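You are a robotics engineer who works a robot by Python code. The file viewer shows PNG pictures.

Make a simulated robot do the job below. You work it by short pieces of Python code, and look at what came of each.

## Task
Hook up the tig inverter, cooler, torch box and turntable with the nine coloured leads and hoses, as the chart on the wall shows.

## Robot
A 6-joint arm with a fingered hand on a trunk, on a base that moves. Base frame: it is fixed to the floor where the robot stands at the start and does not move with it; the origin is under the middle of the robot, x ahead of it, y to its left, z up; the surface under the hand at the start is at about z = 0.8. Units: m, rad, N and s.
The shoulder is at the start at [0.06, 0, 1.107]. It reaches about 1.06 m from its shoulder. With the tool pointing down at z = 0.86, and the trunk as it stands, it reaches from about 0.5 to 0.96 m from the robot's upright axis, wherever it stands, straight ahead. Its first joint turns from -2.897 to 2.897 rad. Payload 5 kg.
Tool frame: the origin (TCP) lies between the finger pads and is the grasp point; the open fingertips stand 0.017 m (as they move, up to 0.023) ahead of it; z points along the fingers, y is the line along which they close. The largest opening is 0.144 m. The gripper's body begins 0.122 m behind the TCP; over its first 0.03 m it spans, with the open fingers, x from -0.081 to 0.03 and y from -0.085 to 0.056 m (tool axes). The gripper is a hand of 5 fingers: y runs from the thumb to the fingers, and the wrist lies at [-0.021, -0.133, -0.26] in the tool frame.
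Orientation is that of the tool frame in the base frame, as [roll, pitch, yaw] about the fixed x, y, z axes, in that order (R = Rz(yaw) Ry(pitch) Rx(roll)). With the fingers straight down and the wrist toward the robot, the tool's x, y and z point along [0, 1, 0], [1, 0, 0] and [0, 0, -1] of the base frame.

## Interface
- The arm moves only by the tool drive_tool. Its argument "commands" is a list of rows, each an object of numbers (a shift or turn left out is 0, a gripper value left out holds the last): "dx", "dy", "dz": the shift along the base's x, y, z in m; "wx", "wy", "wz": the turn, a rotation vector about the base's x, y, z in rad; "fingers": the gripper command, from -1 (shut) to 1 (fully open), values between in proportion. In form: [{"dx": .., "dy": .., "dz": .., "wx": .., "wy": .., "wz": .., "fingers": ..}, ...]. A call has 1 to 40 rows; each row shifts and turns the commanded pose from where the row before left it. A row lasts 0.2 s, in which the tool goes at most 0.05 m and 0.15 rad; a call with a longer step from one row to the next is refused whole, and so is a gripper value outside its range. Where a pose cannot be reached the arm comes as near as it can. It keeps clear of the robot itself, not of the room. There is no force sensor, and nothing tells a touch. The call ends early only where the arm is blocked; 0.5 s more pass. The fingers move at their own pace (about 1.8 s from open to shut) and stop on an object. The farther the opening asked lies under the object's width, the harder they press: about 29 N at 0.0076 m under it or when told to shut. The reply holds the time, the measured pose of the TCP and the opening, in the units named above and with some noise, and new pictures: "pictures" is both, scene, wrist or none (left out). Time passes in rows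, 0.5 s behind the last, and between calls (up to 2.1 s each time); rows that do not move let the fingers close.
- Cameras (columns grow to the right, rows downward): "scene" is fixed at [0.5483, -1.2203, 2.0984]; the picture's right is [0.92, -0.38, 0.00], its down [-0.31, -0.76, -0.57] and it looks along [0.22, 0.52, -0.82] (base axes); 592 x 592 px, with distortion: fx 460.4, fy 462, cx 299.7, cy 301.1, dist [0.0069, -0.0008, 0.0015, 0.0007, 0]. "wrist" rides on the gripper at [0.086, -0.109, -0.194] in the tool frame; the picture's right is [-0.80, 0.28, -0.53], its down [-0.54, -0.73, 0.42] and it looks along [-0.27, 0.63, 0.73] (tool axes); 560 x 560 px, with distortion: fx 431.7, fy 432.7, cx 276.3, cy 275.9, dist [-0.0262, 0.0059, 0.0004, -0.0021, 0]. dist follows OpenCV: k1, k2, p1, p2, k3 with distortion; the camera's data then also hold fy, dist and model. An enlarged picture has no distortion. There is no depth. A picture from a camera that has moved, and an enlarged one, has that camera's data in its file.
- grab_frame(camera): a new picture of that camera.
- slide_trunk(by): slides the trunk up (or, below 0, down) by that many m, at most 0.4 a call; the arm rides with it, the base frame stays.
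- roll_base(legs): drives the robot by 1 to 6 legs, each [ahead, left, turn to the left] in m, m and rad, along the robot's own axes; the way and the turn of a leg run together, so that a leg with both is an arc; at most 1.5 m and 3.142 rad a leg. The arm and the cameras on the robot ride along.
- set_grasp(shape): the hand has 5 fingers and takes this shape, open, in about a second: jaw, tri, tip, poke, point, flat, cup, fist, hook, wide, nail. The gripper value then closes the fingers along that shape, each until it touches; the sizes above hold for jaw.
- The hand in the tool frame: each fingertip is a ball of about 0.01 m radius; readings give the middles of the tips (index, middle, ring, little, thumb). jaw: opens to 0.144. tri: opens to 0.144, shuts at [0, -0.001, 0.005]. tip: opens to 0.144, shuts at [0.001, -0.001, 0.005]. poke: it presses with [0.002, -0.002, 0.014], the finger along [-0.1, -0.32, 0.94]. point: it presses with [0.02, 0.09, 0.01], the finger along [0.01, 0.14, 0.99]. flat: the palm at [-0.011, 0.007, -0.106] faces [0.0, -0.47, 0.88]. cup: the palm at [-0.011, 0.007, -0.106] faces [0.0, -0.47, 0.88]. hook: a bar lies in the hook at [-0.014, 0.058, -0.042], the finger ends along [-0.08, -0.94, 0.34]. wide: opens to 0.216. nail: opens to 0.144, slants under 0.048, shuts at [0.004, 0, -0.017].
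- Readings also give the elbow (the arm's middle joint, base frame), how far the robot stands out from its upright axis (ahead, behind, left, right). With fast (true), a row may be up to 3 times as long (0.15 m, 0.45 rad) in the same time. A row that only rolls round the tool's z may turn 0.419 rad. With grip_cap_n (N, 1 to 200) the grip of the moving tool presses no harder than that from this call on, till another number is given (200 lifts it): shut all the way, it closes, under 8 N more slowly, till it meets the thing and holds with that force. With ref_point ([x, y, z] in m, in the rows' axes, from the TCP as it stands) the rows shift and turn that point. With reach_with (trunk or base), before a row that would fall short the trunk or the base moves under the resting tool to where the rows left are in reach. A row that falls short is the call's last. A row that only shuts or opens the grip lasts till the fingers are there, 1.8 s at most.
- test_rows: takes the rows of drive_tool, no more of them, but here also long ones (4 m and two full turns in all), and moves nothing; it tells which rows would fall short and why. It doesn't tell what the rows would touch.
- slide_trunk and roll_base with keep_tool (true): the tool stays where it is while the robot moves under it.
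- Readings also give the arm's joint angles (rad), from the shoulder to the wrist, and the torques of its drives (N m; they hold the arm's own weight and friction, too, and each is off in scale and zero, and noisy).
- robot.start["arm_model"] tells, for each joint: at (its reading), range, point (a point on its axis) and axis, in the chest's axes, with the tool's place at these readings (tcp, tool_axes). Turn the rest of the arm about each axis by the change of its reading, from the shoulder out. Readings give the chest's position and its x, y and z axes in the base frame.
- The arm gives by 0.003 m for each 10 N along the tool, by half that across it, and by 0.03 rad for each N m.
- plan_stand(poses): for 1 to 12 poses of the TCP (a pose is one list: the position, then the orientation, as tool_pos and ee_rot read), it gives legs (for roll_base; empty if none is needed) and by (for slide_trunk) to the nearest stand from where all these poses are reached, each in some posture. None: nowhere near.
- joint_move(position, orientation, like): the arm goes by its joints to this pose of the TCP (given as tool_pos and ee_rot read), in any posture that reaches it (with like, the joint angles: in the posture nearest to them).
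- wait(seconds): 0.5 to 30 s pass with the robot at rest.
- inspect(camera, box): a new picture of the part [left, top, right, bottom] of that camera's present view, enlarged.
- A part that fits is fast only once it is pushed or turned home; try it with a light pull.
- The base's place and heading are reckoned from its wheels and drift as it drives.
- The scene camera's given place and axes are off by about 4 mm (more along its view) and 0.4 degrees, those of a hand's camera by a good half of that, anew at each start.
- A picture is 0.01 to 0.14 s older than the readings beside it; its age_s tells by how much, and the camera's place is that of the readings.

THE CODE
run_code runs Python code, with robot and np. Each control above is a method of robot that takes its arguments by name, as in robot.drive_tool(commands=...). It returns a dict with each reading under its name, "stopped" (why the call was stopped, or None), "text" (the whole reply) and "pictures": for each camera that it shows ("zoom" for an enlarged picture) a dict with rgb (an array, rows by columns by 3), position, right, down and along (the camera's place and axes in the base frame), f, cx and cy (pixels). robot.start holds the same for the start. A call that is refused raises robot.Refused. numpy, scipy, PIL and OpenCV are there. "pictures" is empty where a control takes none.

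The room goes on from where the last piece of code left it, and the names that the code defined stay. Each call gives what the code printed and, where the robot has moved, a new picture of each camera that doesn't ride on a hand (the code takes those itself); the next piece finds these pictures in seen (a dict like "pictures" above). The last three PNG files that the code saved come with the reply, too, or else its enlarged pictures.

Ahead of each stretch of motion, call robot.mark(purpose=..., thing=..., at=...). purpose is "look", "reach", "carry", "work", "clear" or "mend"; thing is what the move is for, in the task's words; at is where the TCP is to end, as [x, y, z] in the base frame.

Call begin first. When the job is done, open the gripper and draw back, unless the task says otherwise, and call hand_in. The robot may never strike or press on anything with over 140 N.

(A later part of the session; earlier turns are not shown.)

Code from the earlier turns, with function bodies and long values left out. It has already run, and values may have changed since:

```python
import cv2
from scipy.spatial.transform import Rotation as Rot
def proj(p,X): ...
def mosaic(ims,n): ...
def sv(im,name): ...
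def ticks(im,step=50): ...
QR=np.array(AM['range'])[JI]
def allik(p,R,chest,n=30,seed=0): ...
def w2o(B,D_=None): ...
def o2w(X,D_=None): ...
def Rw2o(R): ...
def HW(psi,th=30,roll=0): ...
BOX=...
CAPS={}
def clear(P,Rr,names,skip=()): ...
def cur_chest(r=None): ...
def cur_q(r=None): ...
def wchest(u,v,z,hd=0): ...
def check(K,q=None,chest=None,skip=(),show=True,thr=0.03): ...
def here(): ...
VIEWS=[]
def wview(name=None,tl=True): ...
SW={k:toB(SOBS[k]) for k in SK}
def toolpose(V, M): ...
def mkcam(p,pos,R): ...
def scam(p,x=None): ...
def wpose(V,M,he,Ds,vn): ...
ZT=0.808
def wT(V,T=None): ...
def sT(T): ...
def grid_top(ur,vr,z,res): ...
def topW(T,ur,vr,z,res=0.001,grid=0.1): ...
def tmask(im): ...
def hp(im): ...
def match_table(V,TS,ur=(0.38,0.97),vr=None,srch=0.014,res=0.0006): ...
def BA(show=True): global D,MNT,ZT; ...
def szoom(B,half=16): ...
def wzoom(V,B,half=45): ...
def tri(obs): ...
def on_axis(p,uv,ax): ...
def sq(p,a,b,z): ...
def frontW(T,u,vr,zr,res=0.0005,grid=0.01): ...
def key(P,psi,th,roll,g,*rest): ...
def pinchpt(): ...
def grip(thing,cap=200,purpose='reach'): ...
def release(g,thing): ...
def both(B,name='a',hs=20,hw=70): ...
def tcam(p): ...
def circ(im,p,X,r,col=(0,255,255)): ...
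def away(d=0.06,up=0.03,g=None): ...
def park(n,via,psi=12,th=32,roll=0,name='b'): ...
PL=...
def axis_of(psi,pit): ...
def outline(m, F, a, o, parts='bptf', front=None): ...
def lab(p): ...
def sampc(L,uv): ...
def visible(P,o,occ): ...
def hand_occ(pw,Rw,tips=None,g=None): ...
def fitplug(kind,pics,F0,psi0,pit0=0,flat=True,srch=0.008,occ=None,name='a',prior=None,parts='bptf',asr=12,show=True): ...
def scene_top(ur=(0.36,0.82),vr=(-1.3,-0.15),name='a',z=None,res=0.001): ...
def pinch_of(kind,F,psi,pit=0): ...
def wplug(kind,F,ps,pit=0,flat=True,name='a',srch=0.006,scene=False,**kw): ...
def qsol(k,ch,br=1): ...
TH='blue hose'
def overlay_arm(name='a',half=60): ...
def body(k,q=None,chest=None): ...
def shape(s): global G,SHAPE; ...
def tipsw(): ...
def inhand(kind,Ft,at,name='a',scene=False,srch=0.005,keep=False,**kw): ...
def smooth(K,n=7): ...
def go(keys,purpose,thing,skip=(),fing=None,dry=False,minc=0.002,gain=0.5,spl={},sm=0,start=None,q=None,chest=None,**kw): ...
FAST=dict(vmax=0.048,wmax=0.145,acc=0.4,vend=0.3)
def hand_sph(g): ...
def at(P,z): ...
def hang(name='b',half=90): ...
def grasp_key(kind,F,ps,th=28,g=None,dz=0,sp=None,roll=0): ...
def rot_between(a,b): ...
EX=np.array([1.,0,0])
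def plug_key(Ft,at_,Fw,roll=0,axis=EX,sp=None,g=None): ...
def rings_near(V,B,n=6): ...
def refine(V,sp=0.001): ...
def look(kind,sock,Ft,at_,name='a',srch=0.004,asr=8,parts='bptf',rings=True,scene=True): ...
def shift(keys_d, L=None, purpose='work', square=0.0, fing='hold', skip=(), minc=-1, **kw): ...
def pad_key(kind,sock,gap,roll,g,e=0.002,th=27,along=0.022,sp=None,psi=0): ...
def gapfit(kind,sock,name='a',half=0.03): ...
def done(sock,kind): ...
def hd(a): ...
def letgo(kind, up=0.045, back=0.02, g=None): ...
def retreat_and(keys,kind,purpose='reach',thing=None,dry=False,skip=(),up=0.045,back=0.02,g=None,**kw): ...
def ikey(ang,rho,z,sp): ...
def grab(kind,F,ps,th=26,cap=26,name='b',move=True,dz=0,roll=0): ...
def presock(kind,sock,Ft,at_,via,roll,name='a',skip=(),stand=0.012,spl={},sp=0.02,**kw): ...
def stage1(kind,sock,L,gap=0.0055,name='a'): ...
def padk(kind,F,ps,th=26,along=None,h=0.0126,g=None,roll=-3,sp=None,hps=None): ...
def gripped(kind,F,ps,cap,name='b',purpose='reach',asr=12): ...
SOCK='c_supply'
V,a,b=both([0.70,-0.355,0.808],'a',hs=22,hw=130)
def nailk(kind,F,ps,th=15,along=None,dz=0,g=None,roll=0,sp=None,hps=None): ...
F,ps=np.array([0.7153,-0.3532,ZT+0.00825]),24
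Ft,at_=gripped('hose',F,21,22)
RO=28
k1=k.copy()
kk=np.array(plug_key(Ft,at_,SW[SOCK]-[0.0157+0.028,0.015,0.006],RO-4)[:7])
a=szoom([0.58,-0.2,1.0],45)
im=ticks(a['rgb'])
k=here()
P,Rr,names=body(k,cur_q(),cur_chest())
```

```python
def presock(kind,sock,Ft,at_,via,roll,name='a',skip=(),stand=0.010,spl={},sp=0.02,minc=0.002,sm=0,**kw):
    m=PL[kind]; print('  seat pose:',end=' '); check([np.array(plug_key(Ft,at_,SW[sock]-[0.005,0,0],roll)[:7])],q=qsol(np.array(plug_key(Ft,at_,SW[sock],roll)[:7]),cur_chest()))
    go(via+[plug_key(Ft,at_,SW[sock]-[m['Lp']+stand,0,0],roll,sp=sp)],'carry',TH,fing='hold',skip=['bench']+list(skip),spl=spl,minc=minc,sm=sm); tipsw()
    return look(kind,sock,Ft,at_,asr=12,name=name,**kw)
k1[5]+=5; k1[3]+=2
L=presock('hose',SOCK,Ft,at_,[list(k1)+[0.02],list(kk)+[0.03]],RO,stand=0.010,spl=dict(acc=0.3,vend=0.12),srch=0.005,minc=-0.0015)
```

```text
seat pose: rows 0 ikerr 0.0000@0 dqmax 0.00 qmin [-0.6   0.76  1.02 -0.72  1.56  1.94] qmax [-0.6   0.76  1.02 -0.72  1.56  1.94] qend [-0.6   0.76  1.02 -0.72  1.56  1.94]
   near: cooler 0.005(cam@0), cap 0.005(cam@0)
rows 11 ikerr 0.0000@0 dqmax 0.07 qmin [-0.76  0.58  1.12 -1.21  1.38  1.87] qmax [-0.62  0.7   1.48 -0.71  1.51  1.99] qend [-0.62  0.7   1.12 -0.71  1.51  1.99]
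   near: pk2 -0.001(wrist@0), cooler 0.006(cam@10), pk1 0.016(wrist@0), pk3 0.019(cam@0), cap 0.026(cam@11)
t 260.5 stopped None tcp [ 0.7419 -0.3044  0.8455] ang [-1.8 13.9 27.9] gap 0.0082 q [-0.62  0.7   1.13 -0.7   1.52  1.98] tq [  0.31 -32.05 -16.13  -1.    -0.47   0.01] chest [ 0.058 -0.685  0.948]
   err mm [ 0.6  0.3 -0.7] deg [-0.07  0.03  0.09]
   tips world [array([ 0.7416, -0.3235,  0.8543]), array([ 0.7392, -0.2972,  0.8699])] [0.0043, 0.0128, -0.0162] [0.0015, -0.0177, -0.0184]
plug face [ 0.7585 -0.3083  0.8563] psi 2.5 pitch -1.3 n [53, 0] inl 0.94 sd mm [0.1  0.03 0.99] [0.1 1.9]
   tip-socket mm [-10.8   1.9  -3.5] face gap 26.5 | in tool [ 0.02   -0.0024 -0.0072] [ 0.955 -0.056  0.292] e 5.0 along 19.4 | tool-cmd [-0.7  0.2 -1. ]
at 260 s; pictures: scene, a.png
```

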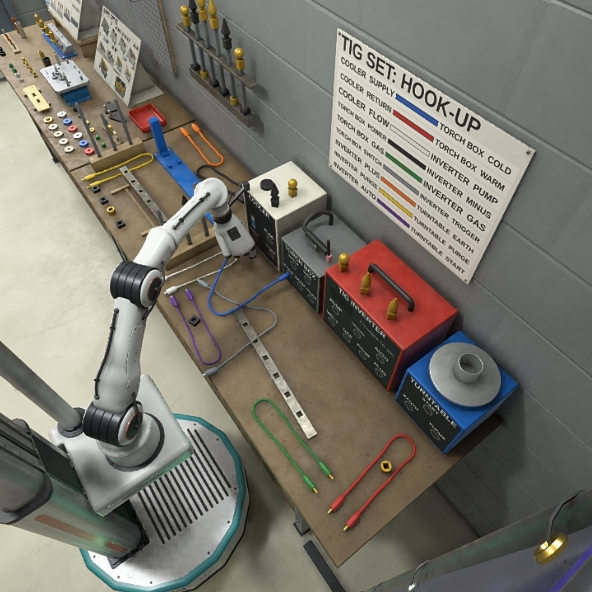

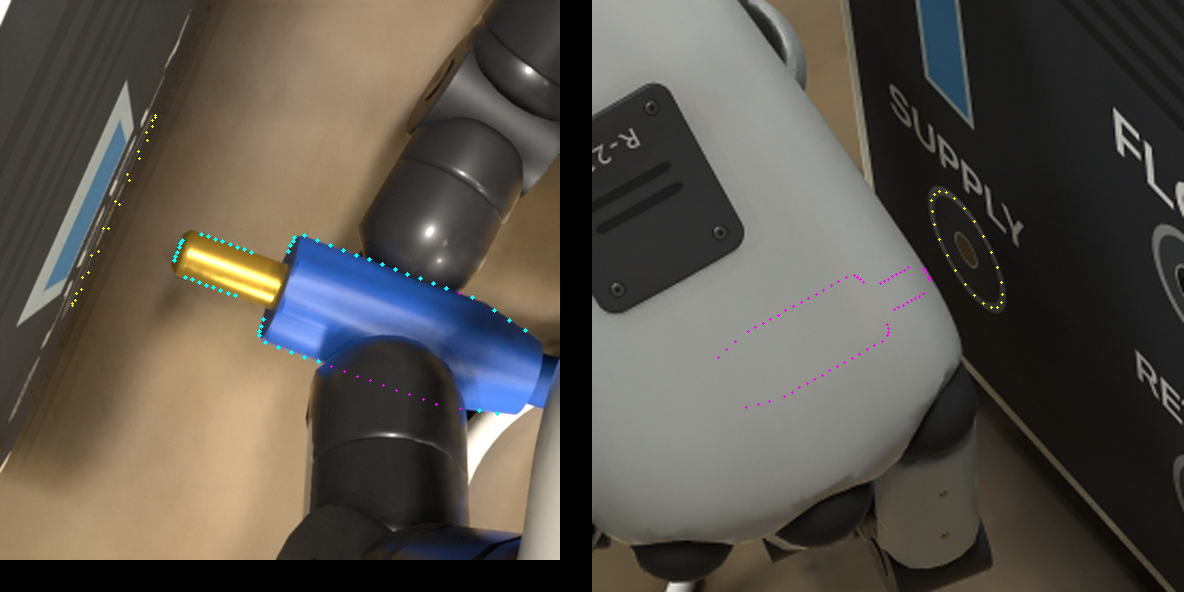

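```python
OFFS=np.array([-0.0008,-0.0008,0.0009])   # arm offset seen at this socket a moment ago
e=SW[SOCK]-L['tip']-OFFS
shift([([0.002,e[1],e[2]],0.006),([e[0]-0.004,e[1],e[2]],0.005)],L,square=1.0); tipsw()
L=look('hose',SOCK,L['Ft'],L['at'],srch=0.003,asr=4,scene=False,rings=False)
sv(ticks(robot.grab_frame(camera='wrist')['pictures']['wrist']['rgb']),'b')
```

```text
rows 4 ikerr 0.0000@3 dqmax 0.02 qmin [-0.63  0.7   1.1  -0.72  1.51  1.99] qmax [-0.62  0.71  1.13 -0.71  1.52  2.04] qend [-0.62  0.71  1.1  -0.72  1.52  2.04]
   near: cooler 0.005(cam@0), cap 0.023(cam@4)
t 261.8 stopped None tcp [ 0.7504 -0.3049  0.8485] ang [-3.6 15.4 27.7] gap 0.0091 q [-0.62  0.72  1.1  -0.73  1.52  2.03] tq [  0.08 -32.59 -16.17  -1.1   -0.55  -0.06] chest [ 0.058 -0.685  0.948]
   err mm [ 0.7 -0.7  0.8] deg [-0.27 -0.06  0.03]
   tips world [array([ 0.7484, -0.3251,  0.8566]), array([ 0.7478, -0.2975,  0.8728])] [0.0038, 0.0142, -0.0162] [0.0019, -0.0177, -0.0183]
plug face [ 0.7669 -0.3092  0.8591] psi -0.5 pitch 0.5 n [54] inl 1.00 sd mm [0.1  0.03 1.03] [0.1 1.9]
   tip-socket mm [-2.4  0.2 -0.3] face gap 18.1 | in tool [ 0.02   -0.0021 -0.0069] [ 0.958 -0.051  0.282] e 5.5 along 19.4 | tool-cmd [ 0.  -0.2 -0.2]
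at 262 s; pictures: scene, a.png, b.png
```

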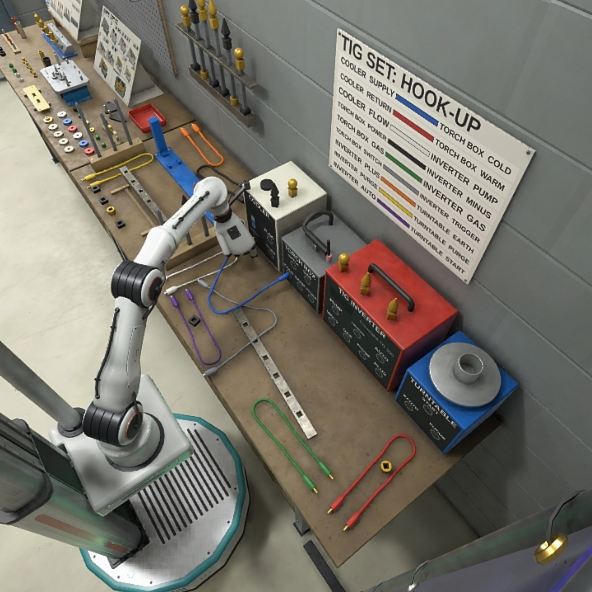

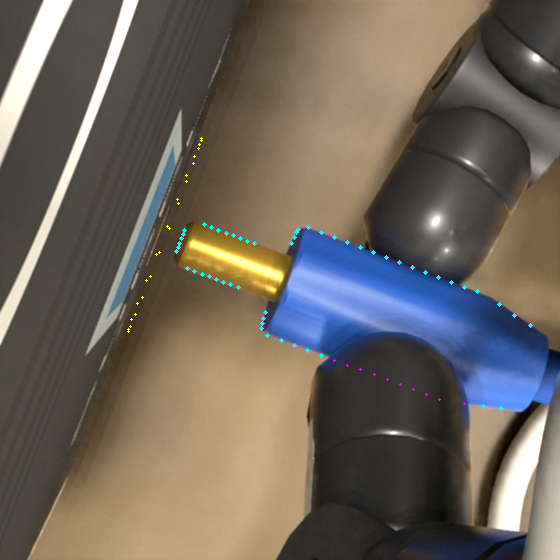

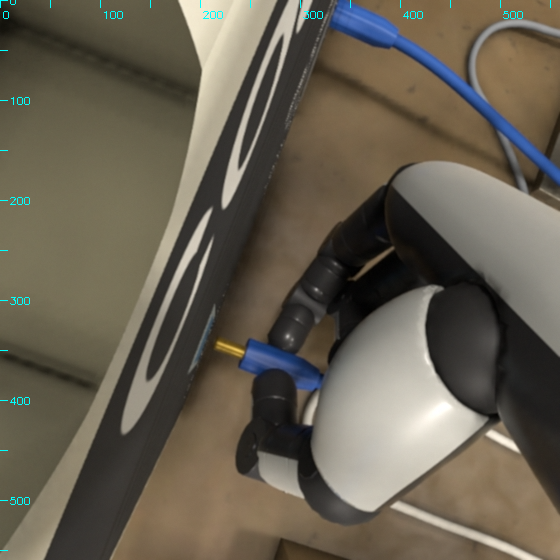

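```python
shift([([0.0062,0.0003,-0.0003],0.003)]); tipsw()
L=look('hose',SOCK,L['Ft'],L['at'],srch=0.002,asr=3,scene=False,rings=False,parts='bf')
```

```text
rows 3 ikerr 0.0000@3 dqmax 0.01 qmin [-0.62  0.71  1.07 -0.73  1.52  2.02] qmax [-0.62  0.73  1.11 -0.72  1.53  2.04] qend [-0.62  0.73  1.07 -0.73  1.53  2.02]
   near: cooler 0.007(cam@3), cap 0.017(cam@3)
t 262.6 stopped None tcp [ 0.7562 -0.305   0.8466] ang [-3.6 15.4 27.7] gap 0.0091 q [-0.62  0.73  1.07 -0.73  1.53  2.02] tq [  0.08 -32.7  -16.09  -1.23  -0.54   0.  ] chest [ 0.058 -0.685  0.948]
   err mm [ 0.3 -1.1 -0.8] deg [-0.27 -0.06  0.03]
   tips world [array([ 0.7543, -0.3252,  0.8547]), array([ 0.7548, -0.2972,  0.871 ])] [0.0038, 0.0142, -0.0162] [0.003, -0.0182, -0.0179]
plug face [ 0.7716 -0.3091  0.8606] psi 0.2 pitch 8.3 n [12] inl 1.00 sd mm [2.04 0.17 3.5 ] [0.3 9.4]
   tip-socket mm [2.1 0.4 3.4] face gap 13.4 | in tool [ 0.0189 -0.0033 -0.009 ] [ 0.978 -0.125  0.169] e 5.8 along 17.4 | tool-cmd [ 0.1 -0.8 -0.5]
at 263 s; pictures: scene, a.png
```

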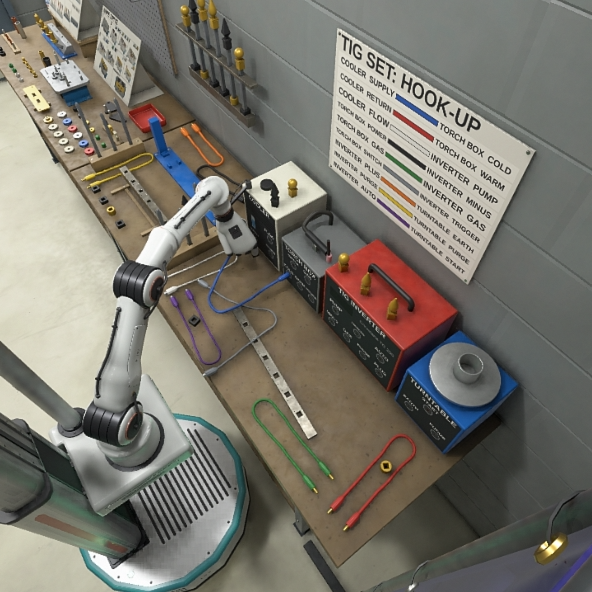

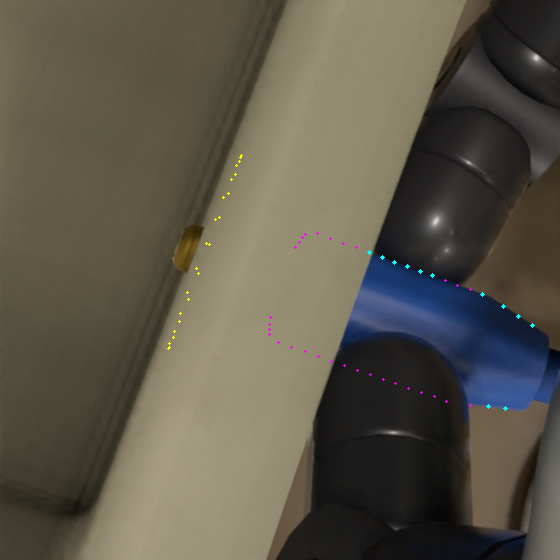

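```python
shift([([0.0075,0.0002,0.0003],0.004)]); tipsw()
V=wview(tl=False); VIEWS.pop(); a=wzoom(V,pinchpt()+[0.012,0,-0.004],80); sv(a['rgb'],'a')
```

```text
rows 2 ikerr 0.0000@0 dqmax 0.02 qmin [-0.62  0.73  1.04 -0.73  1.53  2.01] qmax [-0.61  0.75  1.08 -0.73  1.55  2.02] qend [-0.61  0.75  1.04 -0.73  1.55  2.01]
   near: cooler 0.007(cam@0), cap 0.010(cam@2)
t 263.5 stopped None tcp [ 0.761  -0.3037  0.8485] ang [-3.7 15.3 27.8] gap 0.0091 q [-0.61  0.76  1.03 -0.74  1.55  2.  ] tq [  0.93 -34.2  -17.24  -1.41  -1.16   0.08] chest [ 0.058 -0.685  0.948]
   err mm [-2.4  0.   0.8] deg [-0.25  0.05 -0.02]
   tips world [array([ 0.7595, -0.3229,  0.8567]), array([ 0.7581, -0.2962,  0.8729])] [0.0041, 0.0132, -0.0157] [0.0016, -0.0178, -0.0184]
Traceback (most recent call last):
  File "code113", line 2, in <module>
    V=wview(tl=False); VIEWS.pop(); a=wzoom(V,pinchpt()+[0.012,0,-0.004],80); sv(a['rgb'],'a')
                                      ~~~~~^^^^^^^^^^^^^^^^^^^^^^^^^^^^^^^^^
  File "code22", line 6, in wzoom
    u,v=proj(wT(V,[V['w']])[0],np.array(B,float)); u=min(max(u,half),560-half); v=min(max(v,half),560-half)
             ~~^^^^^^^^^^^^
  File "code21", line 4, in wT
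    i=[j for j,x in enumerate(VIEWS) if x is V][0]
      ~~~~~~~~~~~~~~~~~~~~~~~~~~~~~~~~~~~~~~~~~^^^
IndexError: list index out of range
at 263 s; pictures: scene
```

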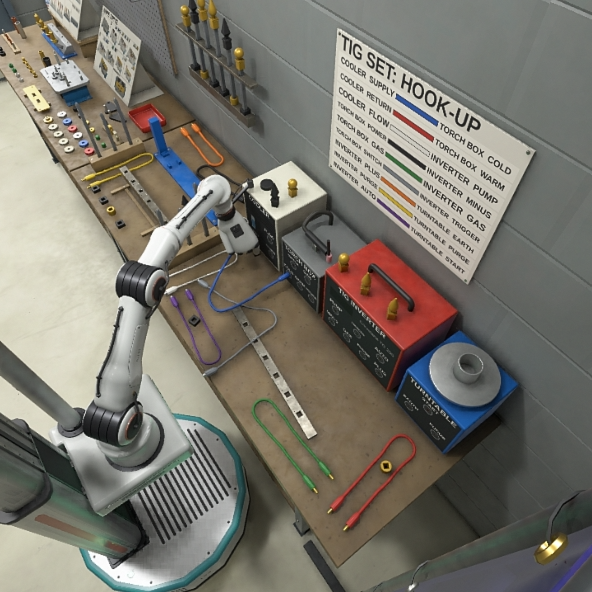

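```python
V=wview(tl=False); a=wzoom(V,pinchpt()+[0.012,0,-0.004],80); VIEWS.pop()
k=here(); P,Rr,names=body(k,cur_q(),cur_chest()); b=szoom(P[names.index('cam')],20); im=ticks(b['rgb']); circ(im,b,P[names.index('cam')],0.02)
sv(mosaic([a['rgb'],im],2),'a'); print(P[names.index('cam')])
```

```text
[ 0.7961 -0.3061  1.0974]
at 263 s; pictures: a.png
```

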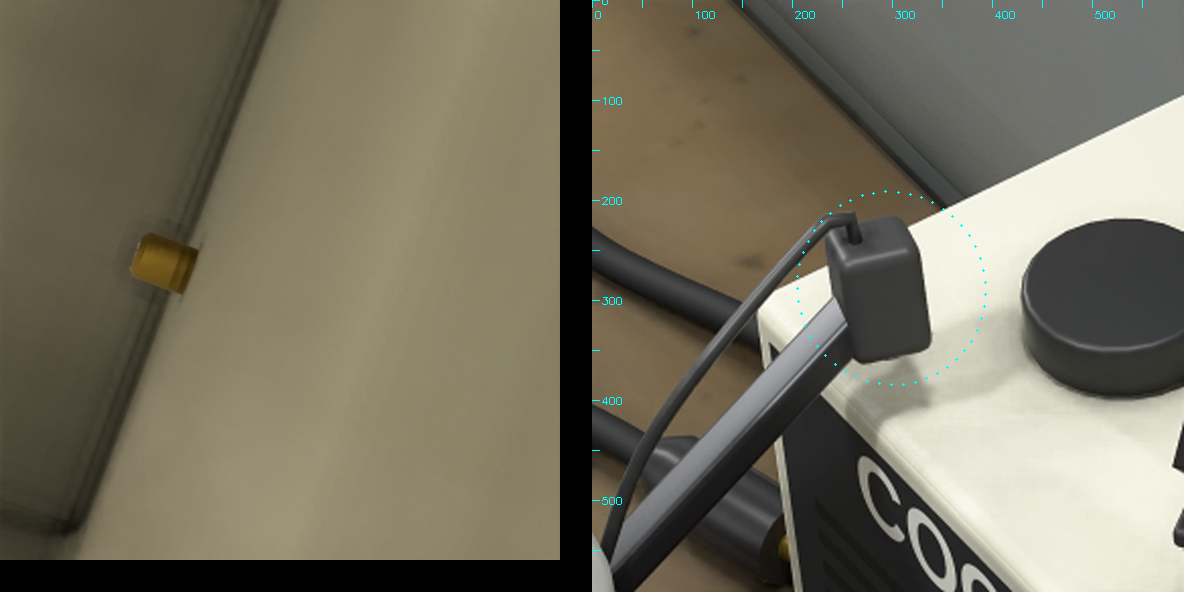

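```python
shift([([0.0115,0.0,0.0],0.004)],fing=-1,grip_cap_n=200); tipsw()
V=wview(tl=False); a=wzoom(V,pinchpt()+[0.012,0,-0.004],80); VIEWS.pop(); sv(a['rgb'],'a')
```

```text
rows 3 ikerr 0.0000@0 dqmax 0.02 qmin [-0.61  0.76  0.97 -0.74  1.55  1.98] qmax [-0.6   0.79  1.04 -0.73  1.57  2.01] qend [-0.6   0.79  0.97 -0.74  1.57  1.98]
   near: cap -0.001(cam@3), cooler -0.000(ttip@3)
t 264.4 stopped None tcp [ 0.7692 -0.3038  0.8476] ang [-4.1 15.1 27.7] gap 0.0086 q [-0.6   0.79  0.98 -0.74  1.58  1.98] tq [  3.29 -34.95 -19.76  -2.69  -3.58   0.25] chest [ 0.055 -0.685  0.948]
   err mm [-5.7 -0.  -0.1] deg [-0.26  0.29 -0.32]
   tips world [array([ 0.7701, -0.3237,  0.8573]), array([ 0.7664, -0.2983,  0.8721])] [0.0069, 0.013, -0.0166] [0.0019, -0.016, -0.0194]
at 264 s; pictures: scene, a.png
```

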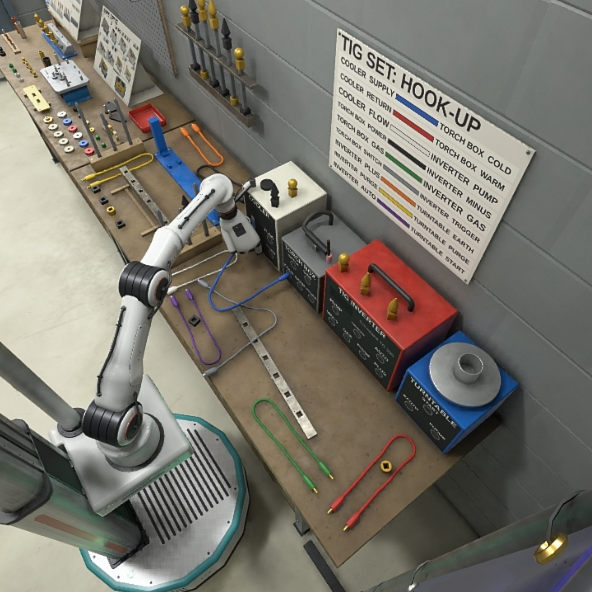

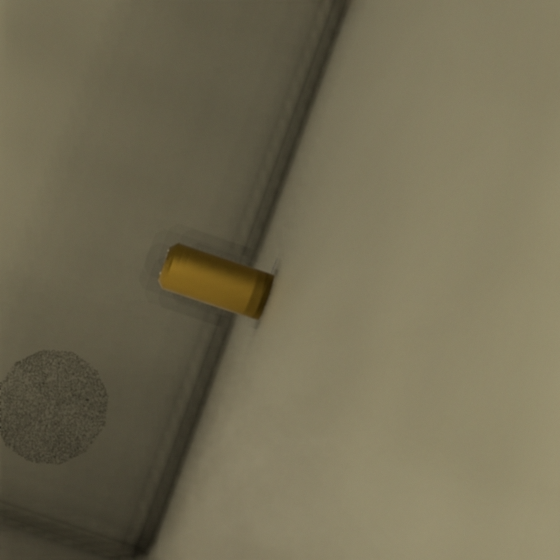

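```python
shift([([-0.0105,0.0,0.0],0.005)],fing='hold'); tipsw()
V=wview(tl=False); a=wzoom(V,pinchpt()+[0.012,0,-0.004],80); VIEWS.pop(); sv(a['rgb'],'a')
T=scene_top(name='b')
```

```text
rows 3 ikerr 0.0000@0 dqmax 0.02 qmin [-0.61  0.77  0.96 -0.74  1.55  1.97] qmax [-0.6   0.8   1.02 -0.73  1.58  2.  ] qend [-0.61  0.77  1.02 -0.73  1.55  2.  ]
   near: cap -0.001(cam@0), cooler -0.000(ttip@0)
t 265.3 stopped None tcp [ 0.768  -0.3055  0.8472] ang [-3.6 15.5 27.8] gap 0.0082 q [-0.61  0.77  1.01 -0.74  1.56  2.  ] tq [ -2.8  -34.59 -14.88  -0.19   1.    -0.31] chest [ 0.057 -0.686  0.948]
   err mm [ 3.7 -1.7 -0.5] deg [-0.23 -0.13 -0.07]
   tips world [array([ 0.769 , -0.3254,  0.8569]), array([ 0.7662, -0.2989,  0.8711])] [0.0069, 0.013, -0.0166] [0.0027, -0.0168, -0.0181]
at 265 s; pictures: scene, a.png, b.png
```

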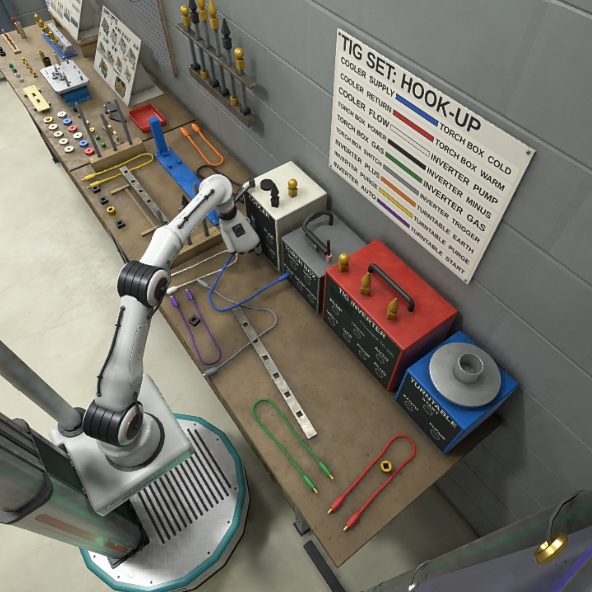

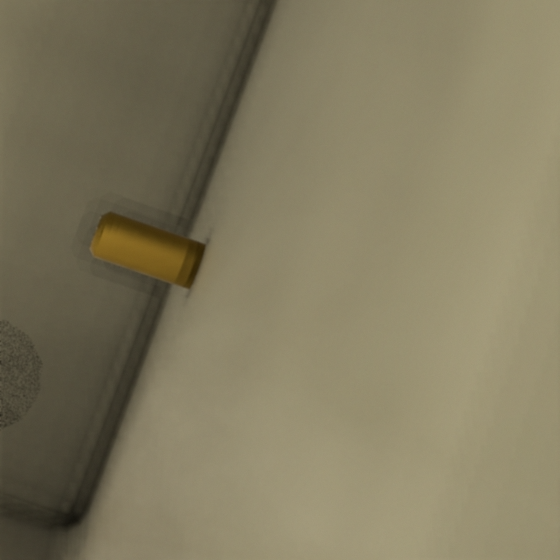

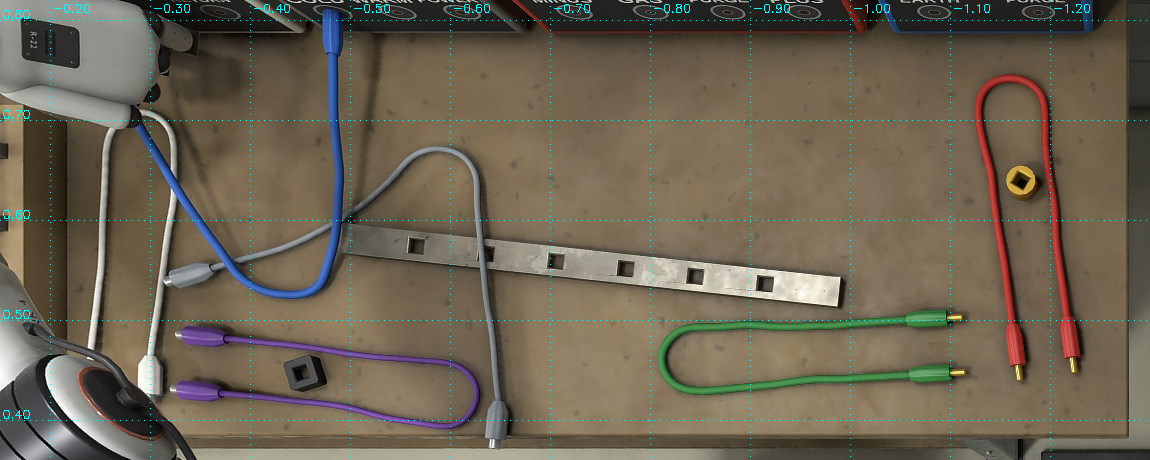

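```python
done('c_supply','hose')
am=robot.start['arm_model']; print(am)
```

```text
{'at': [-1.0664, -0.22689, 0.0, 1.93557, -1.0006, 1.37253, 0.84928], 'range': [[-2.86234, 2.86234], [-1.46608, 2.05949], [0.0, 0.0], [0.03491, 2.56563], [-2.86234, 2.86234], [-2.86234, 2.86234], [-3.00197, 3.00197]], 'point': [[0.0599, -0.001, -0.1714], [0.0599, -0.0012, 0.0002], [0.0483, -0.0222, 0.1036], [0.0398, -0.0378, 0.3537], [0.1053, 0.0807, 0.3745], [0.2388, 0.3227, 0.3365], [0.281, 0.3227, 0.2806]], 'axis': [[0.0001, 0.0011, -1.0], [-0.8754, 0.4833, 0.0004], [0.0, 0.0, 0.0], [-0.8754, 0.4833, 0.0004], [0.4788, 0.8673, -0.1365], [-0.2181, 0.5728, -0.7902], [0.602, 0.0008, -0.7985]], 'slides': [False, False, False, False, False, False, False], 'tcp': [0.3722, 0.3442, 0.0763], 'tool_axes': [[0.0, 1.0, 0.0011], [1.0, 0.0, 0.0002], [0.0002, 0.0011, -1.0]]}
at 265 s; pictures: none, as the robot has not moved
```

```python
def marg(q): return np.minimum(q-QR[:,0],QR[:,1]-q).min()
def scan(P,psi,stands,ths=(0,8,15),rolls=(-3,),zs=(0.947,),g=0.028,n=14,skip=('bench',)):
    for (u,v,hd_) in stands:
      for z in zs:
        ch=wchest(u,v,z,hd_)
        for th in ths:
          for ro in rolls:
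            k=np.array(key(P,psi,th,ro,g)); S=allik(w2o(k[:3]),Rw2o(HW(*k[3:6])),ch,n=n); out=[]
            for q,s in S:
                if abs(q[0])>2.2 or marg(q)<-0.05: continue
                c=clear(*body(k,q,ch),skip=skip); nm=min(c,key=lambda x:c[x][0]); out.append('%s m%.2f s%.2f %s %.3f'%(q.round(2),marg(q),s,nm,c[nm][0]))
            print((u,v,hd_),z,'th',th,'ro',ro,' | '.join(out))
scan([0.48,-1.222,ZT+0.012],183,[(0.05,-1.04,0),(0.05,-0.85,0),(-0.1,-1.04,0)],zs=(0.947,1.1),ths=(0,15))
```

```text
(0.05, -1.04, 0) 0.947 th 0 ro -3 [ 0.68  0.37  1.84 -2.1  -1.75  1.18] m0.72 s0.12 screen -0.022 | [ 0.68  0.37  1.84 -0.04  1.75 -3.04] m-0.04 s0.12 screen -0.022
(0.05, -1.04, 0) 0.947 th 15 ro -3 [ 0.61  0.51  1.68 -2.12 -1.95  1.51] m0.75 s0.11 screen -0.011 | [ 0.61  0.51  1.68 -0.25  1.95 -2.9 ] m0.10 s0.11 screen -0.011
(0.05, -1.04, 0) 1.1 th 0 ro -3 [ 0.68  0.65  1.87 -2.2  -1.41  0.89] m0.66 s0.12 screen -0.022
(0.05, -1.04, 0) 1.1 th 15 ro -3 [ 0.61  0.77  1.69 -2.26 -1.61  1.25] m0.60 s0.11 screen -0.011 | [ 0.61  0.77  1.69 -0.08  1.61 -2.85] m0.15 s0.11 screen -0.011
(0.05, -0.85, 0) 0.947 th 0 ro -3 [ 0.91  0.73  1.28 -0.36  2.14  2.96] m0.05 s0.08 screen -0.022 | [ 0.91  0.73  1.28 -2.02 -2.14  1.29] m0.72 s0.08 screen -0.022
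(0.05, -0.85, 0) 0.947 th 15 ro -3 [ 0.83  0.86  1.08 -1.96 -2.42  1.68] m0.44 s0.06 screen -0.011 | [ 0.83  0.86  1.08 -0.66  2.42  2.98] m0.02 s0.06 screen -0.011
(0.05, -0.85, 0) 1.1 th 0 ro -3 [ 0.91  0.95  1.3  -2.2  -1.81  1.03] m0.67 s0.08 screen -0.022 | [ 0.91  0.95  1.3  -0.19  1.81  3.04] m-0.04 s0.09 screen -0.022
(0.05, -0.85, 0) 1.1 th 15 ro -3 [ 0.83  1.08  1.1  -2.2  -2.05  1.39] m0.66 s0.07 screen -0.011
(-0.1, -1.04, 0) 0.947 th 0 ro -3 [ 0.53  0.69  1.34 -1.98 -1.88  1.44] m0.89 s0.09 screen -0.022 | [ 0.53  0.69  1.34 -0.03  1.88 -2.9 ] m0.10 s0.09 screen -0.022
(-0.1, -1.04, 0) 0.947 th 15 ro -3 [ 0.48  0.87  1.07 -1.88 -2.22  1.87] m0.64 s0.07 screen -0.011 | [ 0.48  0.87  1.07 -0.32  2.22 -2.85] m0.15 s0.07 screen -0.011
(-0.1, -1.04, 0) 1.1 th 0 ro -3 [ 0.53  0.91  1.37 -2.09 -1.6   1.18] m0.78 s0.09 screen -0.022 | [ 0.53  0.91  1.37  0.11  1.6  -2.91] m0.09 s0.10 screen -0.022
(-0.1, -1.04, 0) 1.1 th 15 ro -3 [ 0.48  1.09  1.08 -2.06 -1.92  1.59] m0.80 s0.07 screen -0.011 | [ 0.48  1.09  1.08 -0.16  1.91 -2.78] m0.22 s0.08 screen -0.011
at 265 s; pictures: none, as the robot has not moved
```

```python
st=[(0.055,-0.76,0),(0.055,-0.80,0),(0.055,-0.84,0)]
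scan([0.475,-1.152,ZT+0.012],180,st,zs=(0.947,0.9),ths=(10,15))
up=Rot.from_euler('x',26,degrees=True).as_matrix()@[0,0,1]
print('return'); scan(SW['c_return']-[0.012,0,0]+0.005*up,0,st,zs=(0.947,),ths=(20,),rolls=(26,),g=0.0165,skip=('bench','cooler'))
print('warm'); scan(SW['t_warm']-[0.012,0,0]+0.005*up,0,st,zs=(0.947,),ths=(10,15),rolls=(20,),g=0.0165,skip=('bench','tbox'))
print(robot.start['text'][:1500])
```

```text
(0.055, -0.76, 0) 0.947 th 10 ro -3 [ 0.9   0.84  1.11 -1.97 -2.33  1.57] m0.53 s0.06 screen 0.047 | [ 0.9   0.84  1.11 -0.56  2.33  2.99] m0.02 s0.07 screen 0.047
(0.055, -0.76, 0) 0.947 th 15 ro -3 [ 0.88  0.89  1.04 -1.93 -2.45  1.72] m0.41 s0.05 screen 0.048 | [ 0.88  0.89  1.04 -0.68  2.45  2.97] m0.03 s0.06 screen 0.048
(0.055, -0.76, 0) 0.9 th 10 ro -3 [ 0.9   0.8   1.06 -1.85 -2.5   1.72] m0.37 s0.05 screen 0.047 | [ 0.9   0.8   1.06 -0.67  2.5   2.9 ] m0.10 s0.06 screen 0.047
(0.055, -0.76, 0) 0.9 th 15 ro -3 [ 0.88  0.85  0.99 -1.77 -2.64  1.89] m0.23 s0.04 screen 0.048 | [ 0.88  0.85  0.99 -0.81  2.63  2.85] m0.15 s0.04 screen 0.048
(0.055, -0.8, 0) 0.947 th 10 ro -3 [ 0.86  0.74  1.28 -2.04 -2.2   1.5 ] m0.66 s0.08 screen 0.047
(0.055, -0.8, 0) 0.947 th 15 ro -3 [ 0.84  0.79  1.22 -2.01 -2.3   1.63] m0.56 s0.07 screen 0.048
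(0.055, -0.8, 0) 0.9 th 10 ro -3 [ 0.86  0.69  1.24 -1.94 -2.35  1.62] m0.52 s0.07 screen 0.047 | [ 0.86  0.69  1.24 -0.54  2.35  3.02] m-0.02 s0.07 screen 0.047
(0.055, -0.8, 0) 0.9 th 15 ro -3 [ 0.84  0.74  1.17 -0.65  2.45  3.01] m-0.00 s0.06 screen 0.048 | [ 0.84  0.74  1.17 -1.9  -2.45  1.76] m0.41 s0.06 screen 0.048
(0.055, -0.84, 0) 0.947 th 10 ro -3 [ 0.82  0.65  1.42 -2.08 -2.1   1.45] m0.76 s0.09 screen 0.047
(0.055, -0.84, 0) 0.947 th 15 ro -3 [ 0.8   0.7   1.36 -2.06 -2.18  1.57] m0.68 s0.08 screen 0.048
(0.055, -0.84, 0) 0.9 th 10 ro -3 [ 0.82  0.6   1.38 -1.99 -2.23  1.57] m0.63 s0.08 screen 0.047
(0.055, -0.84, 0) 0.9 th 15 ro -3 [ 0.8   0.65  1.32 -1.97 -2.33  1.69] m0.54 s0.08 screen 0.048
return
(0.055, -0.76, 0) 0.947 th 20 ro 26 [-0.59  0.71  1.13 -0.77  1.44  2.05] m0.95 s0.08 F1 -0.003
(0.055, -0.8, 0) 0.947 th 20 ro 26 [-0.64  0.8   0.98 -0.8   1.53  2.04] m0.95 s0.07 F1 -0.003
(0.055, -0.84, 0) 0.947 th 20 ro 26 [-0.69  0.91  0.8  -0.84  1.64  2.01] m0.76 s0.05 F1 -0.003
warm
(0.055, -0.76, 0) 0.947 th 10 ro 20 [-0.36  0.6   1.29 -0.78  1.49  1.7 ] m1.25 s0.09 torch -0.026
(0.055, -0.76, 0) 0.947 th 15 ro 20 [-0.38  0.55  1.38 -0.79  1.37  1.84] m1.16 s0.09 torch -0.009
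(0.055, -0.8, 0) 0.947 th 10 ro 20 [-0.42  0.64  1.21 -0.8   1.55  1.72] m1.17 s0.08 torch -0.026
(0.055, -0.8, 0) 0.947 th 15 ro 20 [-0.44  0.59  1.31 -0.81  1.43  1.86] m1.14 s0.09 torch -0.009
(0.055, -0.84, 0) 0.947 th 10 ro 20 [-0.48  0.7   1.11 -0.82  1.61  1.73] m1.08 s0.07 torch -0.026
(0.055, -0.84, 0) 0.947 th 15 ro 20 [-0.49  0.65  1.22 -0.83  1.49  1.88] m1.13 s0.08 torch -0.009
time: 0.0
tool_pos: [0.3732, 0.347, 1.1829]
ee_rot: [3.141, 0.002, 1.571]
finger_gap: 0.1436
shape: jaw
fingertips: [[0.0093, 0.0807, 0.0054], [-0.0158, 0.0819, 0.0068], [-0.0384, 0.0838, 0.0], [-0.0611, 0.0803, -0.0271], [-0.0003, -0.0835, 0.0029]]
joint angles: [-1.066, -0.227, 0.0, 1.936, -1.0, 1.372, 0.85]
joint torques: [-0.24, -12.76, 0.79, -17.2, -2.16, -1.49, 0.0]
elbow: [0.0401, -0.0386, 1.4599]
trunk travel left (down, up): [-0.516, 0.074]
robot x, y, heading: [0.0011, 0.0025, -0.004]
stands out: [0.48, 0.319, 0.452, 0.319]
chest position: [0.0004, 0.0021, 1.1066]
chest axes: [[1.0, 0.0, -0.0001], [0.0, 1.0, -0.0011], [0.0001, 0.0011, 1.0]]
at 265 s; pictures: none, as the robot has not moved
```

```python
a=szoom([0.86,-0.58,1.04],48); im=ticks(a['rgb'])
for z in (1.01,):
    for u_ in (0.785,0.835,0.885,0.935):
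        for v_ in (-0.48,-0.53,-0.58,-0.63,-0.68): circ(im,a,[u_,v_,z],0.0012)
sv(im,'a')
print([ (i,np.round(o2w(V['p']),2)) for i,V in enumerate(VIEWS)])
```

```text
[(0, array([0.46, 0.25, 1.18])), (1, array([ 0.42, -0.21,  1.18])), (2, array([ 0.65, -0.69,  1.11])), (3, array([ 0.65, -0.69,  0.95])), (4, array([ 0.7 , -0.69,  0.85])), (5, array([ 0.7 , -0.69,  0.85])), (6, array([ 0.82, -0.92,  1.13])), (7, array([ 0.82, -0.93,  1.12])), (8, array([ 0.73, -0.56,  0.85])), (9, array([ 0.82, -0.83,  1.12])), (10, array([ 0.73, -0.47,  0.85])), (11, array([ 0.82, -0.73,  1.12])), (12, array([ 0.82, -0.73,  1.12])), (13, array([ 0.62, -0.34,  0.85])), (14, array([ 0.89, -0.41,  1.12])), (15, array([ 0.72, -0.34,  0.85])), (16, array([ 0.82, -0.41,  1.12])), (17, array([ 0.66, -0.42,  0.82])), (18, array([ 0.66, -0.42,  0.82])), (19, array([ 0.66, -0.42,  0.85])), (20, array([ 0.45, -0.68,  1.43])), (21, array([ 0.54, -0.35,  0.83])), (22, array([ 0.57, -0.85,  1.  ]))]
at 265 s; pictures: a.png
```

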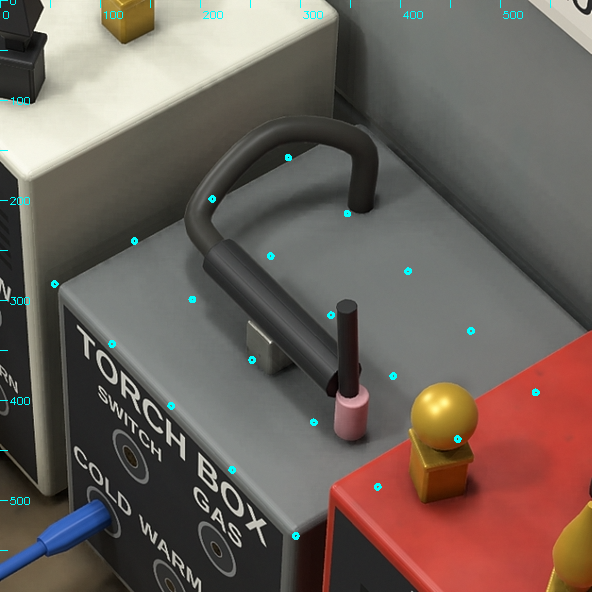

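```python
BOX.pop('torch',None)
CAPS['torch']=(np.array([0.845,-0.53,1.047]),np.array([0.845,-0.66,1.047]),0.014); CAPS['tcap']=(np.array([0.845,-0.662,1.02]),np.array([0.845,-0.662,1.11]),0.009); CAPS['those']=(np.array([0.85,-0.52,1.05]),np.array([0.93,-0.51,1.06]),0.012)
def sgap(kind,sock,name='a',half=9):
    m=PL[kind]; S=SW[sock]; p=szoom(S-[0.008,0,0],half); im=np.array(p['rgb']); o=p['position']; n=np.cross(EX,o-S); n/=np.linalg.norm(n); mm=np.cross(n,EX); mm*=np.sign(np.dot(mm,o-S))
    if im.mean()<70: im=np.clip(im*1.7,0,255).astype(np.uint8)
    t=np.radians([-55,-45,-35,-20,0,20,35,45,55]); rim=(m['rb']-0.0002)*(np.cos(t)[:,None]*mm+np.sin(t)[:,None]*n); ds=np.arange(-0.0015,0.0125,0.0001); Lb=lab(p)
    C=lambda off: sampc(Lb,proj(p,S+rim[None]-(ds+off)[:,None,None]*EX))
    ref=(C(0.0008)+C(0.0014)+C(0.002))/3; sc=(np.linalg.norm(C(-0.0005)-ref,axis=-1)-np.linalg.norm(C(0.0005)-ref,axis=-1)-np.linalg.norm(C(0.003)-C(0.0008),axis=-1)); gp=ds[np.minimum(sc,0.8).mean(1).argmax()]
    for u,v in proj(p,S+rim): cv2.circle(im,(int(round(u)),int(round(v))),1,(255,0,255),-1)
    cv2.putText(im,'%s %.1f'%(sock,gp*1000),(8,24),0,0.8,(255,255,0),2)
    if name: sv(im,name)
    print('   scene gap',sock,'%.1f mm'%(gp*1000)); return im
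M1=key([0.57,-0.74,1.02],-8,28,0,0.028)
K=retreat_and([key([0.68,-0.40,0.97],0,20,20,0.028),M1],'hose',thing='red hose',dry=True,up=0.04,back=0.025,**FAST)
```

```text
rows 13 ikerr 0.0000@4 dqmax 0.12 qmin [-0.62 -0.26  1.01 -1.27  1.52  1.96] qmax [-0.28  0.77  2.12 -0.73  1.6   2.02] qend [-0.28 -0.26  2.12 -1.27  1.52  1.96]
   near: cap 0.005(cam@0), cooler 0.006(ttip@0)
at 265 s; pictures: none, as the robot has not moved
```

```python
retreat_and([key([0.68,-0.40,0.97],0,20,20,0.028),M1],'hose',thing='red hose',up=0.04,back=0.025,**FAST)
sv(mosaic([sgap('hose','c_supply',None),sgap('hose','t_cold',None)],2),'a')
```

```text
rows 13 ikerr 0.0000@4 dqmax 0.12 qmin [-0.62 -0.26  1.01 -1.27  1.52  1.96] qmax [-0.28  0.77  2.12 -0.73  1.6   2.02] qend [-0.28 -0.26  2.12 -1.27  1.52  1.96]
   near: cap 0.005(cam@0), cooler 0.006(ttip@0)
t 266.4 stopped None tcp [ 0.7674 -0.3051  0.8468] ang [-3.6 15.4 27.8] gap 0.0269 q [-0.61  0.77  1.01 -0.74  1.56  1.99] tq [  0.16 -33.75 -15.8   -1.17  -0.56   0.01] chest [ 0.057 -0.685  0.948]
   err mm [-0.6  0.4 -0.4] deg [-0.26 -0.01  0.04]
rows 13 ikerr 0.0000@4 dqmax 0.12 qmin [-0.62 -0.26  1.01 -1.27  1.52  1.96] qmax [-0.28  0.77  2.12 -0.74  1.6   2.02] qend [-0.28 -0.26  2.12 -1.27  1.52  1.96]
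   near: cap 0.006(cam@0), cooler 0.007(cam@0)
t 270.0 stopped None tcp [ 0.5766 -0.7419  1.0042] ang [-8.1 27.7  0.1] gap 0.029 q [-0.27 -0.26  2.1  -1.26  1.52  1.95] tq [  0.38 -10.84 -16.14  -2.65  -0.86  -0.02] chest [ 0.056 -0.686  0.948]
   err mm [ 1.1 -1.2  1.1] deg [ 0.12  0.25 -0.12]
   scene gap c_supply 0.3 mm
   scene gap t_cold 0.5 mm
at 270 s; pictures: scene, a.png
```

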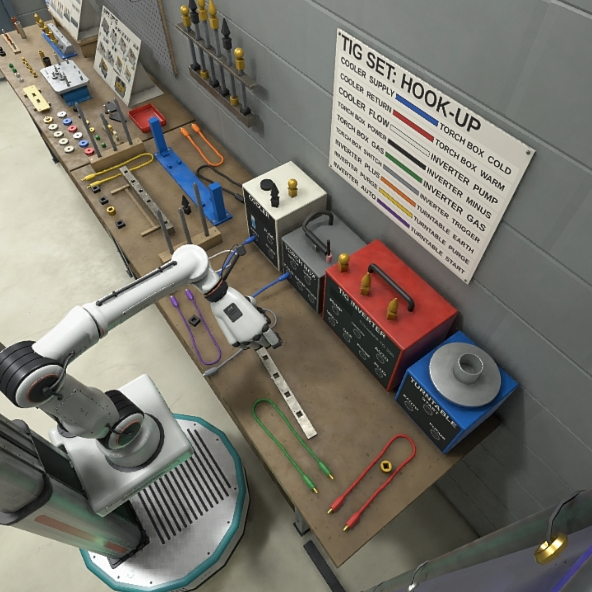

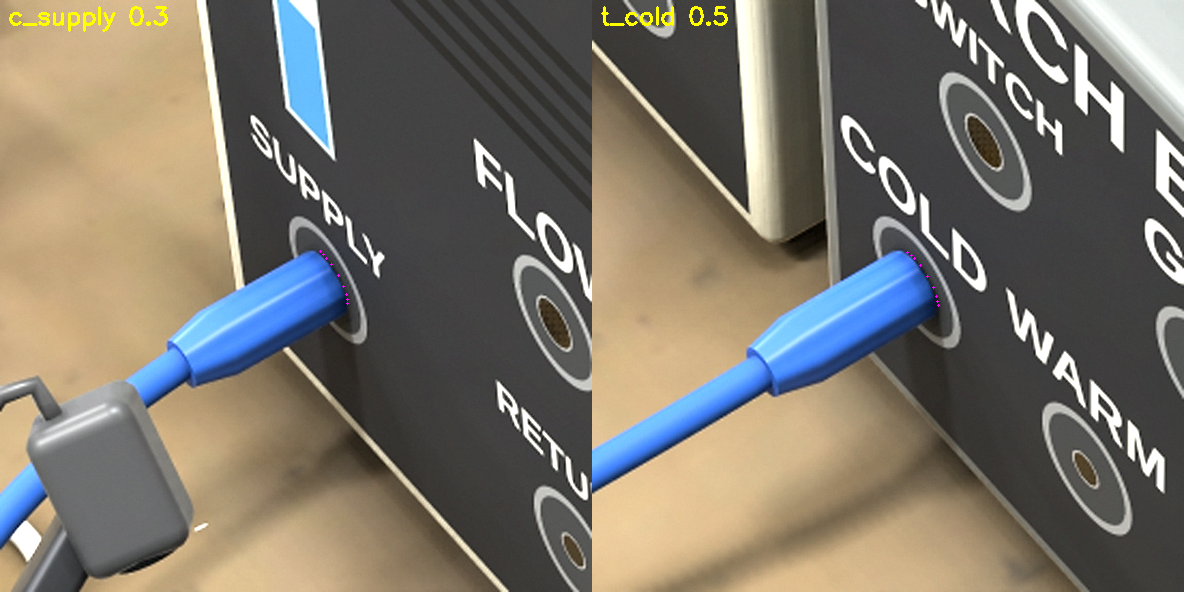

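```python
def splug(kind,F,ps,name='a',srch=0.012,asr=15,half=14):
    F=np.array([F[0],F[1],F[2] if len(F)>2 else ZT+PL[kind]['rb']]); o=fitplug(kind,[szoom(F-0.012*hd(ps),half)],F,ps,srch=srch,asr=asr,name=name); return o[0],o[1]
R1=splug('hose',[0.455,-1.168],183,'a'); R2=splug('hose',[0.462,-1.222],183,'b')
for ps_ in (172,178,184):
    print(ps_); scan([0.475,-1.152,ZT+0.012],ps_,[(0.055,-0.75,0),(0.055,-0.77,0)],zs=(0.88,0.91),ths=(15,20))
```

```text
plug face [ 0.455  -1.168   0.8081] psi 187.9 pitch -0.0 n [64] inl 1.00 sd mm [0.08 0.05 0.2 ] [0.1 0.2]
plug face [ 0.4625 -1.2223  0.8081] psi 188.1 pitch -0.0 n [64] inl 1.00 sd mm [0.08 0.04 0.2 ] [0.1 0.2]
172
(0.055, -0.75, 0) 0.88 th 15 ro -3 [ 0.92  0.85  0.94 -1.66 -2.68  2.05] m0.18 s0.04 screen 0.037 | [ 0.92  0.85  0.94 -0.78  2.68  2.92] m0.08 s0.04 screen 0.037
(0.055, -0.75, 0) 0.88 th 20 ro -3 
(0.055, -0.75, 0) 0.91 th 15 ro -3 [ 0.92  0.87  0.98 -1.78 -2.54  1.91] m0.32 s0.05 screen 0.037 | [ 0.92  0.87  0.98 -0.68  2.54  3.02] m-0.01 s0.05 screen 0.037
(0.055, -0.75, 0) 0.91 th 20 ro -3 [ 0.9   0.93  0.89 -1.65 -2.73  2.13] m0.13 s0.03 screen 0.035 | [ 0.9   0.93  0.89 -0.86  2.73  2.92] m0.08 s0.03 screen 0.035
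(0.055, -0.77, 0) 0.88 th 15 ro -3 [ 0.9   0.79  1.05 -1.75 -2.57  1.95] m0.30 s0.05 screen 0.037 | [ 0.9   0.79  1.05 -0.68  2.56  3.02] m-0.02 s0.05 screen 0.037
(0.055, -0.77, 0) 0.88 th 20 ro -3 [ 0.88  0.85  0.97 -0.86  2.75  2.93] m0.07 s0.04 screen 0.035 | [ 0.88  0.85  0.97 -1.62 -2.75  2.17] m0.12 s0.03 screen 0.035
(0.055, -0.77, 0) 0.91 th 15 ro -3 [ 0.9   0.81  1.08 -1.85 -2.45  1.84] m0.41 s0.06 screen 0.037
(0.055, -0.77, 0) 0.91 th 20 ro -3 [ 0.88  0.87  1.   -1.76 -2.6   2.02] m0.26 s0.04 screen 0.035 | [ 0.88  0.87  1.   -0.74  2.6   3.04] m-0.03 s0.05 screen 0.035
178
(0.055, -0.75, 0) 0.88 th 15 ro -3 [ 0.89  0.86  0.91 -1.62 -2.79  2.06] m0.07 s0.03 screen 0.045 | [ 0.89  0.86  0.91 -0.93  2.79  2.75] m0.07 s0.03 screen 0.045
(0.055, -0.75, 0) 0.88 th 20 ro -3 
(0.055, -0.75, 0) 0.91 th 15 ro -3 [ 0.89  0.88  0.96 -1.77 -2.62  1.9 ] m0.24 s0.04 screen 0.045 | [ 0.89  0.88  0.96 -0.79  2.62  2.88] m0.13 s0.04 screen 0.045
(0.055, -0.75, 0) 0.91 th 20 ro -3 [ 0.87  0.94  0.87 -1.62 -2.83  2.14] m0.03 s0.02 screen 0.047 | [ 0.87  0.94  0.87 -1.01  2.83  2.75] m0.03 s0.03 screen 0.047
(0.055, -0.77, 0) 0.88 th 15 ro -3 [ 0.88  0.8   1.02 -1.73 -2.65  1.95] m0.21 s0.04 screen 0.045 | [ 0.88  0.8   1.02 -0.8   2.65  2.88] m0.13 s0.04 screen 0.045
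(0.055, -0.77, 0) 0.88 th 20 ro -3 [ 0.85  0.86  0.95 -1.58 -2.86  2.19] m0.01 s0.02 screen 0.047 | [ 0.85  0.86  0.95 -1.02  2.86  2.75] m0.01 s0.03 screen 0.047
(0.055, -0.77, 0) 0.91 th 15 ro -3 [ 0.88  0.82  1.06 -1.85 -2.52  1.82] m0.34 s0.05 screen 0.045 | [ 0.88  0.82  1.06 -0.7   2.52  2.96] m0.04 s0.06 screen 0.045
(0.055, -0.77, 0) 0.91 th 20 ro -3 [ 0.85  0.88  0.98 -1.75 -2.67  2.01] m0.19 s0.04 screen 0.047 | [ 0.85  0.88  0.98 -0.86  2.67  2.9 ] m0.10 s0.04 screen 0.047
184
(0.055, -0.75, 0) 0.88 th 15 ro -3 [ 0.87  0.88  0.9  -1.56 -2.9   2.09] m-0.04 s0.02 screen 0.056 | [ 0.87  0.88  0.9  -1.09  2.9   2.56] m-0.04 s0.02 screen 0.056
(0.055, -0.75, 0) 0.88 th 20 ro -3 
(0.055, -0.75, 0) 0.91 th 15 ro -3 [ 0.87  0.89  0.94 -0.91  2.69  2.73] m0.17 s0.04 screen 0.056 | [ 0.87  0.89  0.94 -1.76 -2.69  1.88] m0.17 s0.04 screen 0.056
(0.055, -0.75, 0) 0.91 th 20 ro -3 
(0.055, -0.77, 0) 0.88 th 15 ro -3 [ 0.85  0.81  1.   -1.72 -2.73  1.93] m0.14 s0.04 screen 0.056 | [ 0.85  0.81  1.   -0.92  2.73  2.73] m0.14 s0.04 screen 0.056
(0.055, -0.77, 0) 0.88 th 20 ro -3 
(0.055, -0.77, 0) 0.91 th 15 ro -3 [ 0.85  0.83  1.04 -1.85 -2.58  1.79] m0.28 s0.05 screen 0.056 | [ 0.85  0.83  1.04 -0.8   2.58  2.84] m0.16 s0.05 screen 0.056
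(0.055, -0.77, 0) 0.91 th 20 ro -3 [ 0.83  0.88  0.97 -1.75 -2.73  1.98] m0.13 s0.03 screen 0.062 | [ 0.83  0.88  0.97 -0.97  2.73  2.76] m0.13 s0.04 screen 0.062
at 270 s; pictures: a.png, b.png
```

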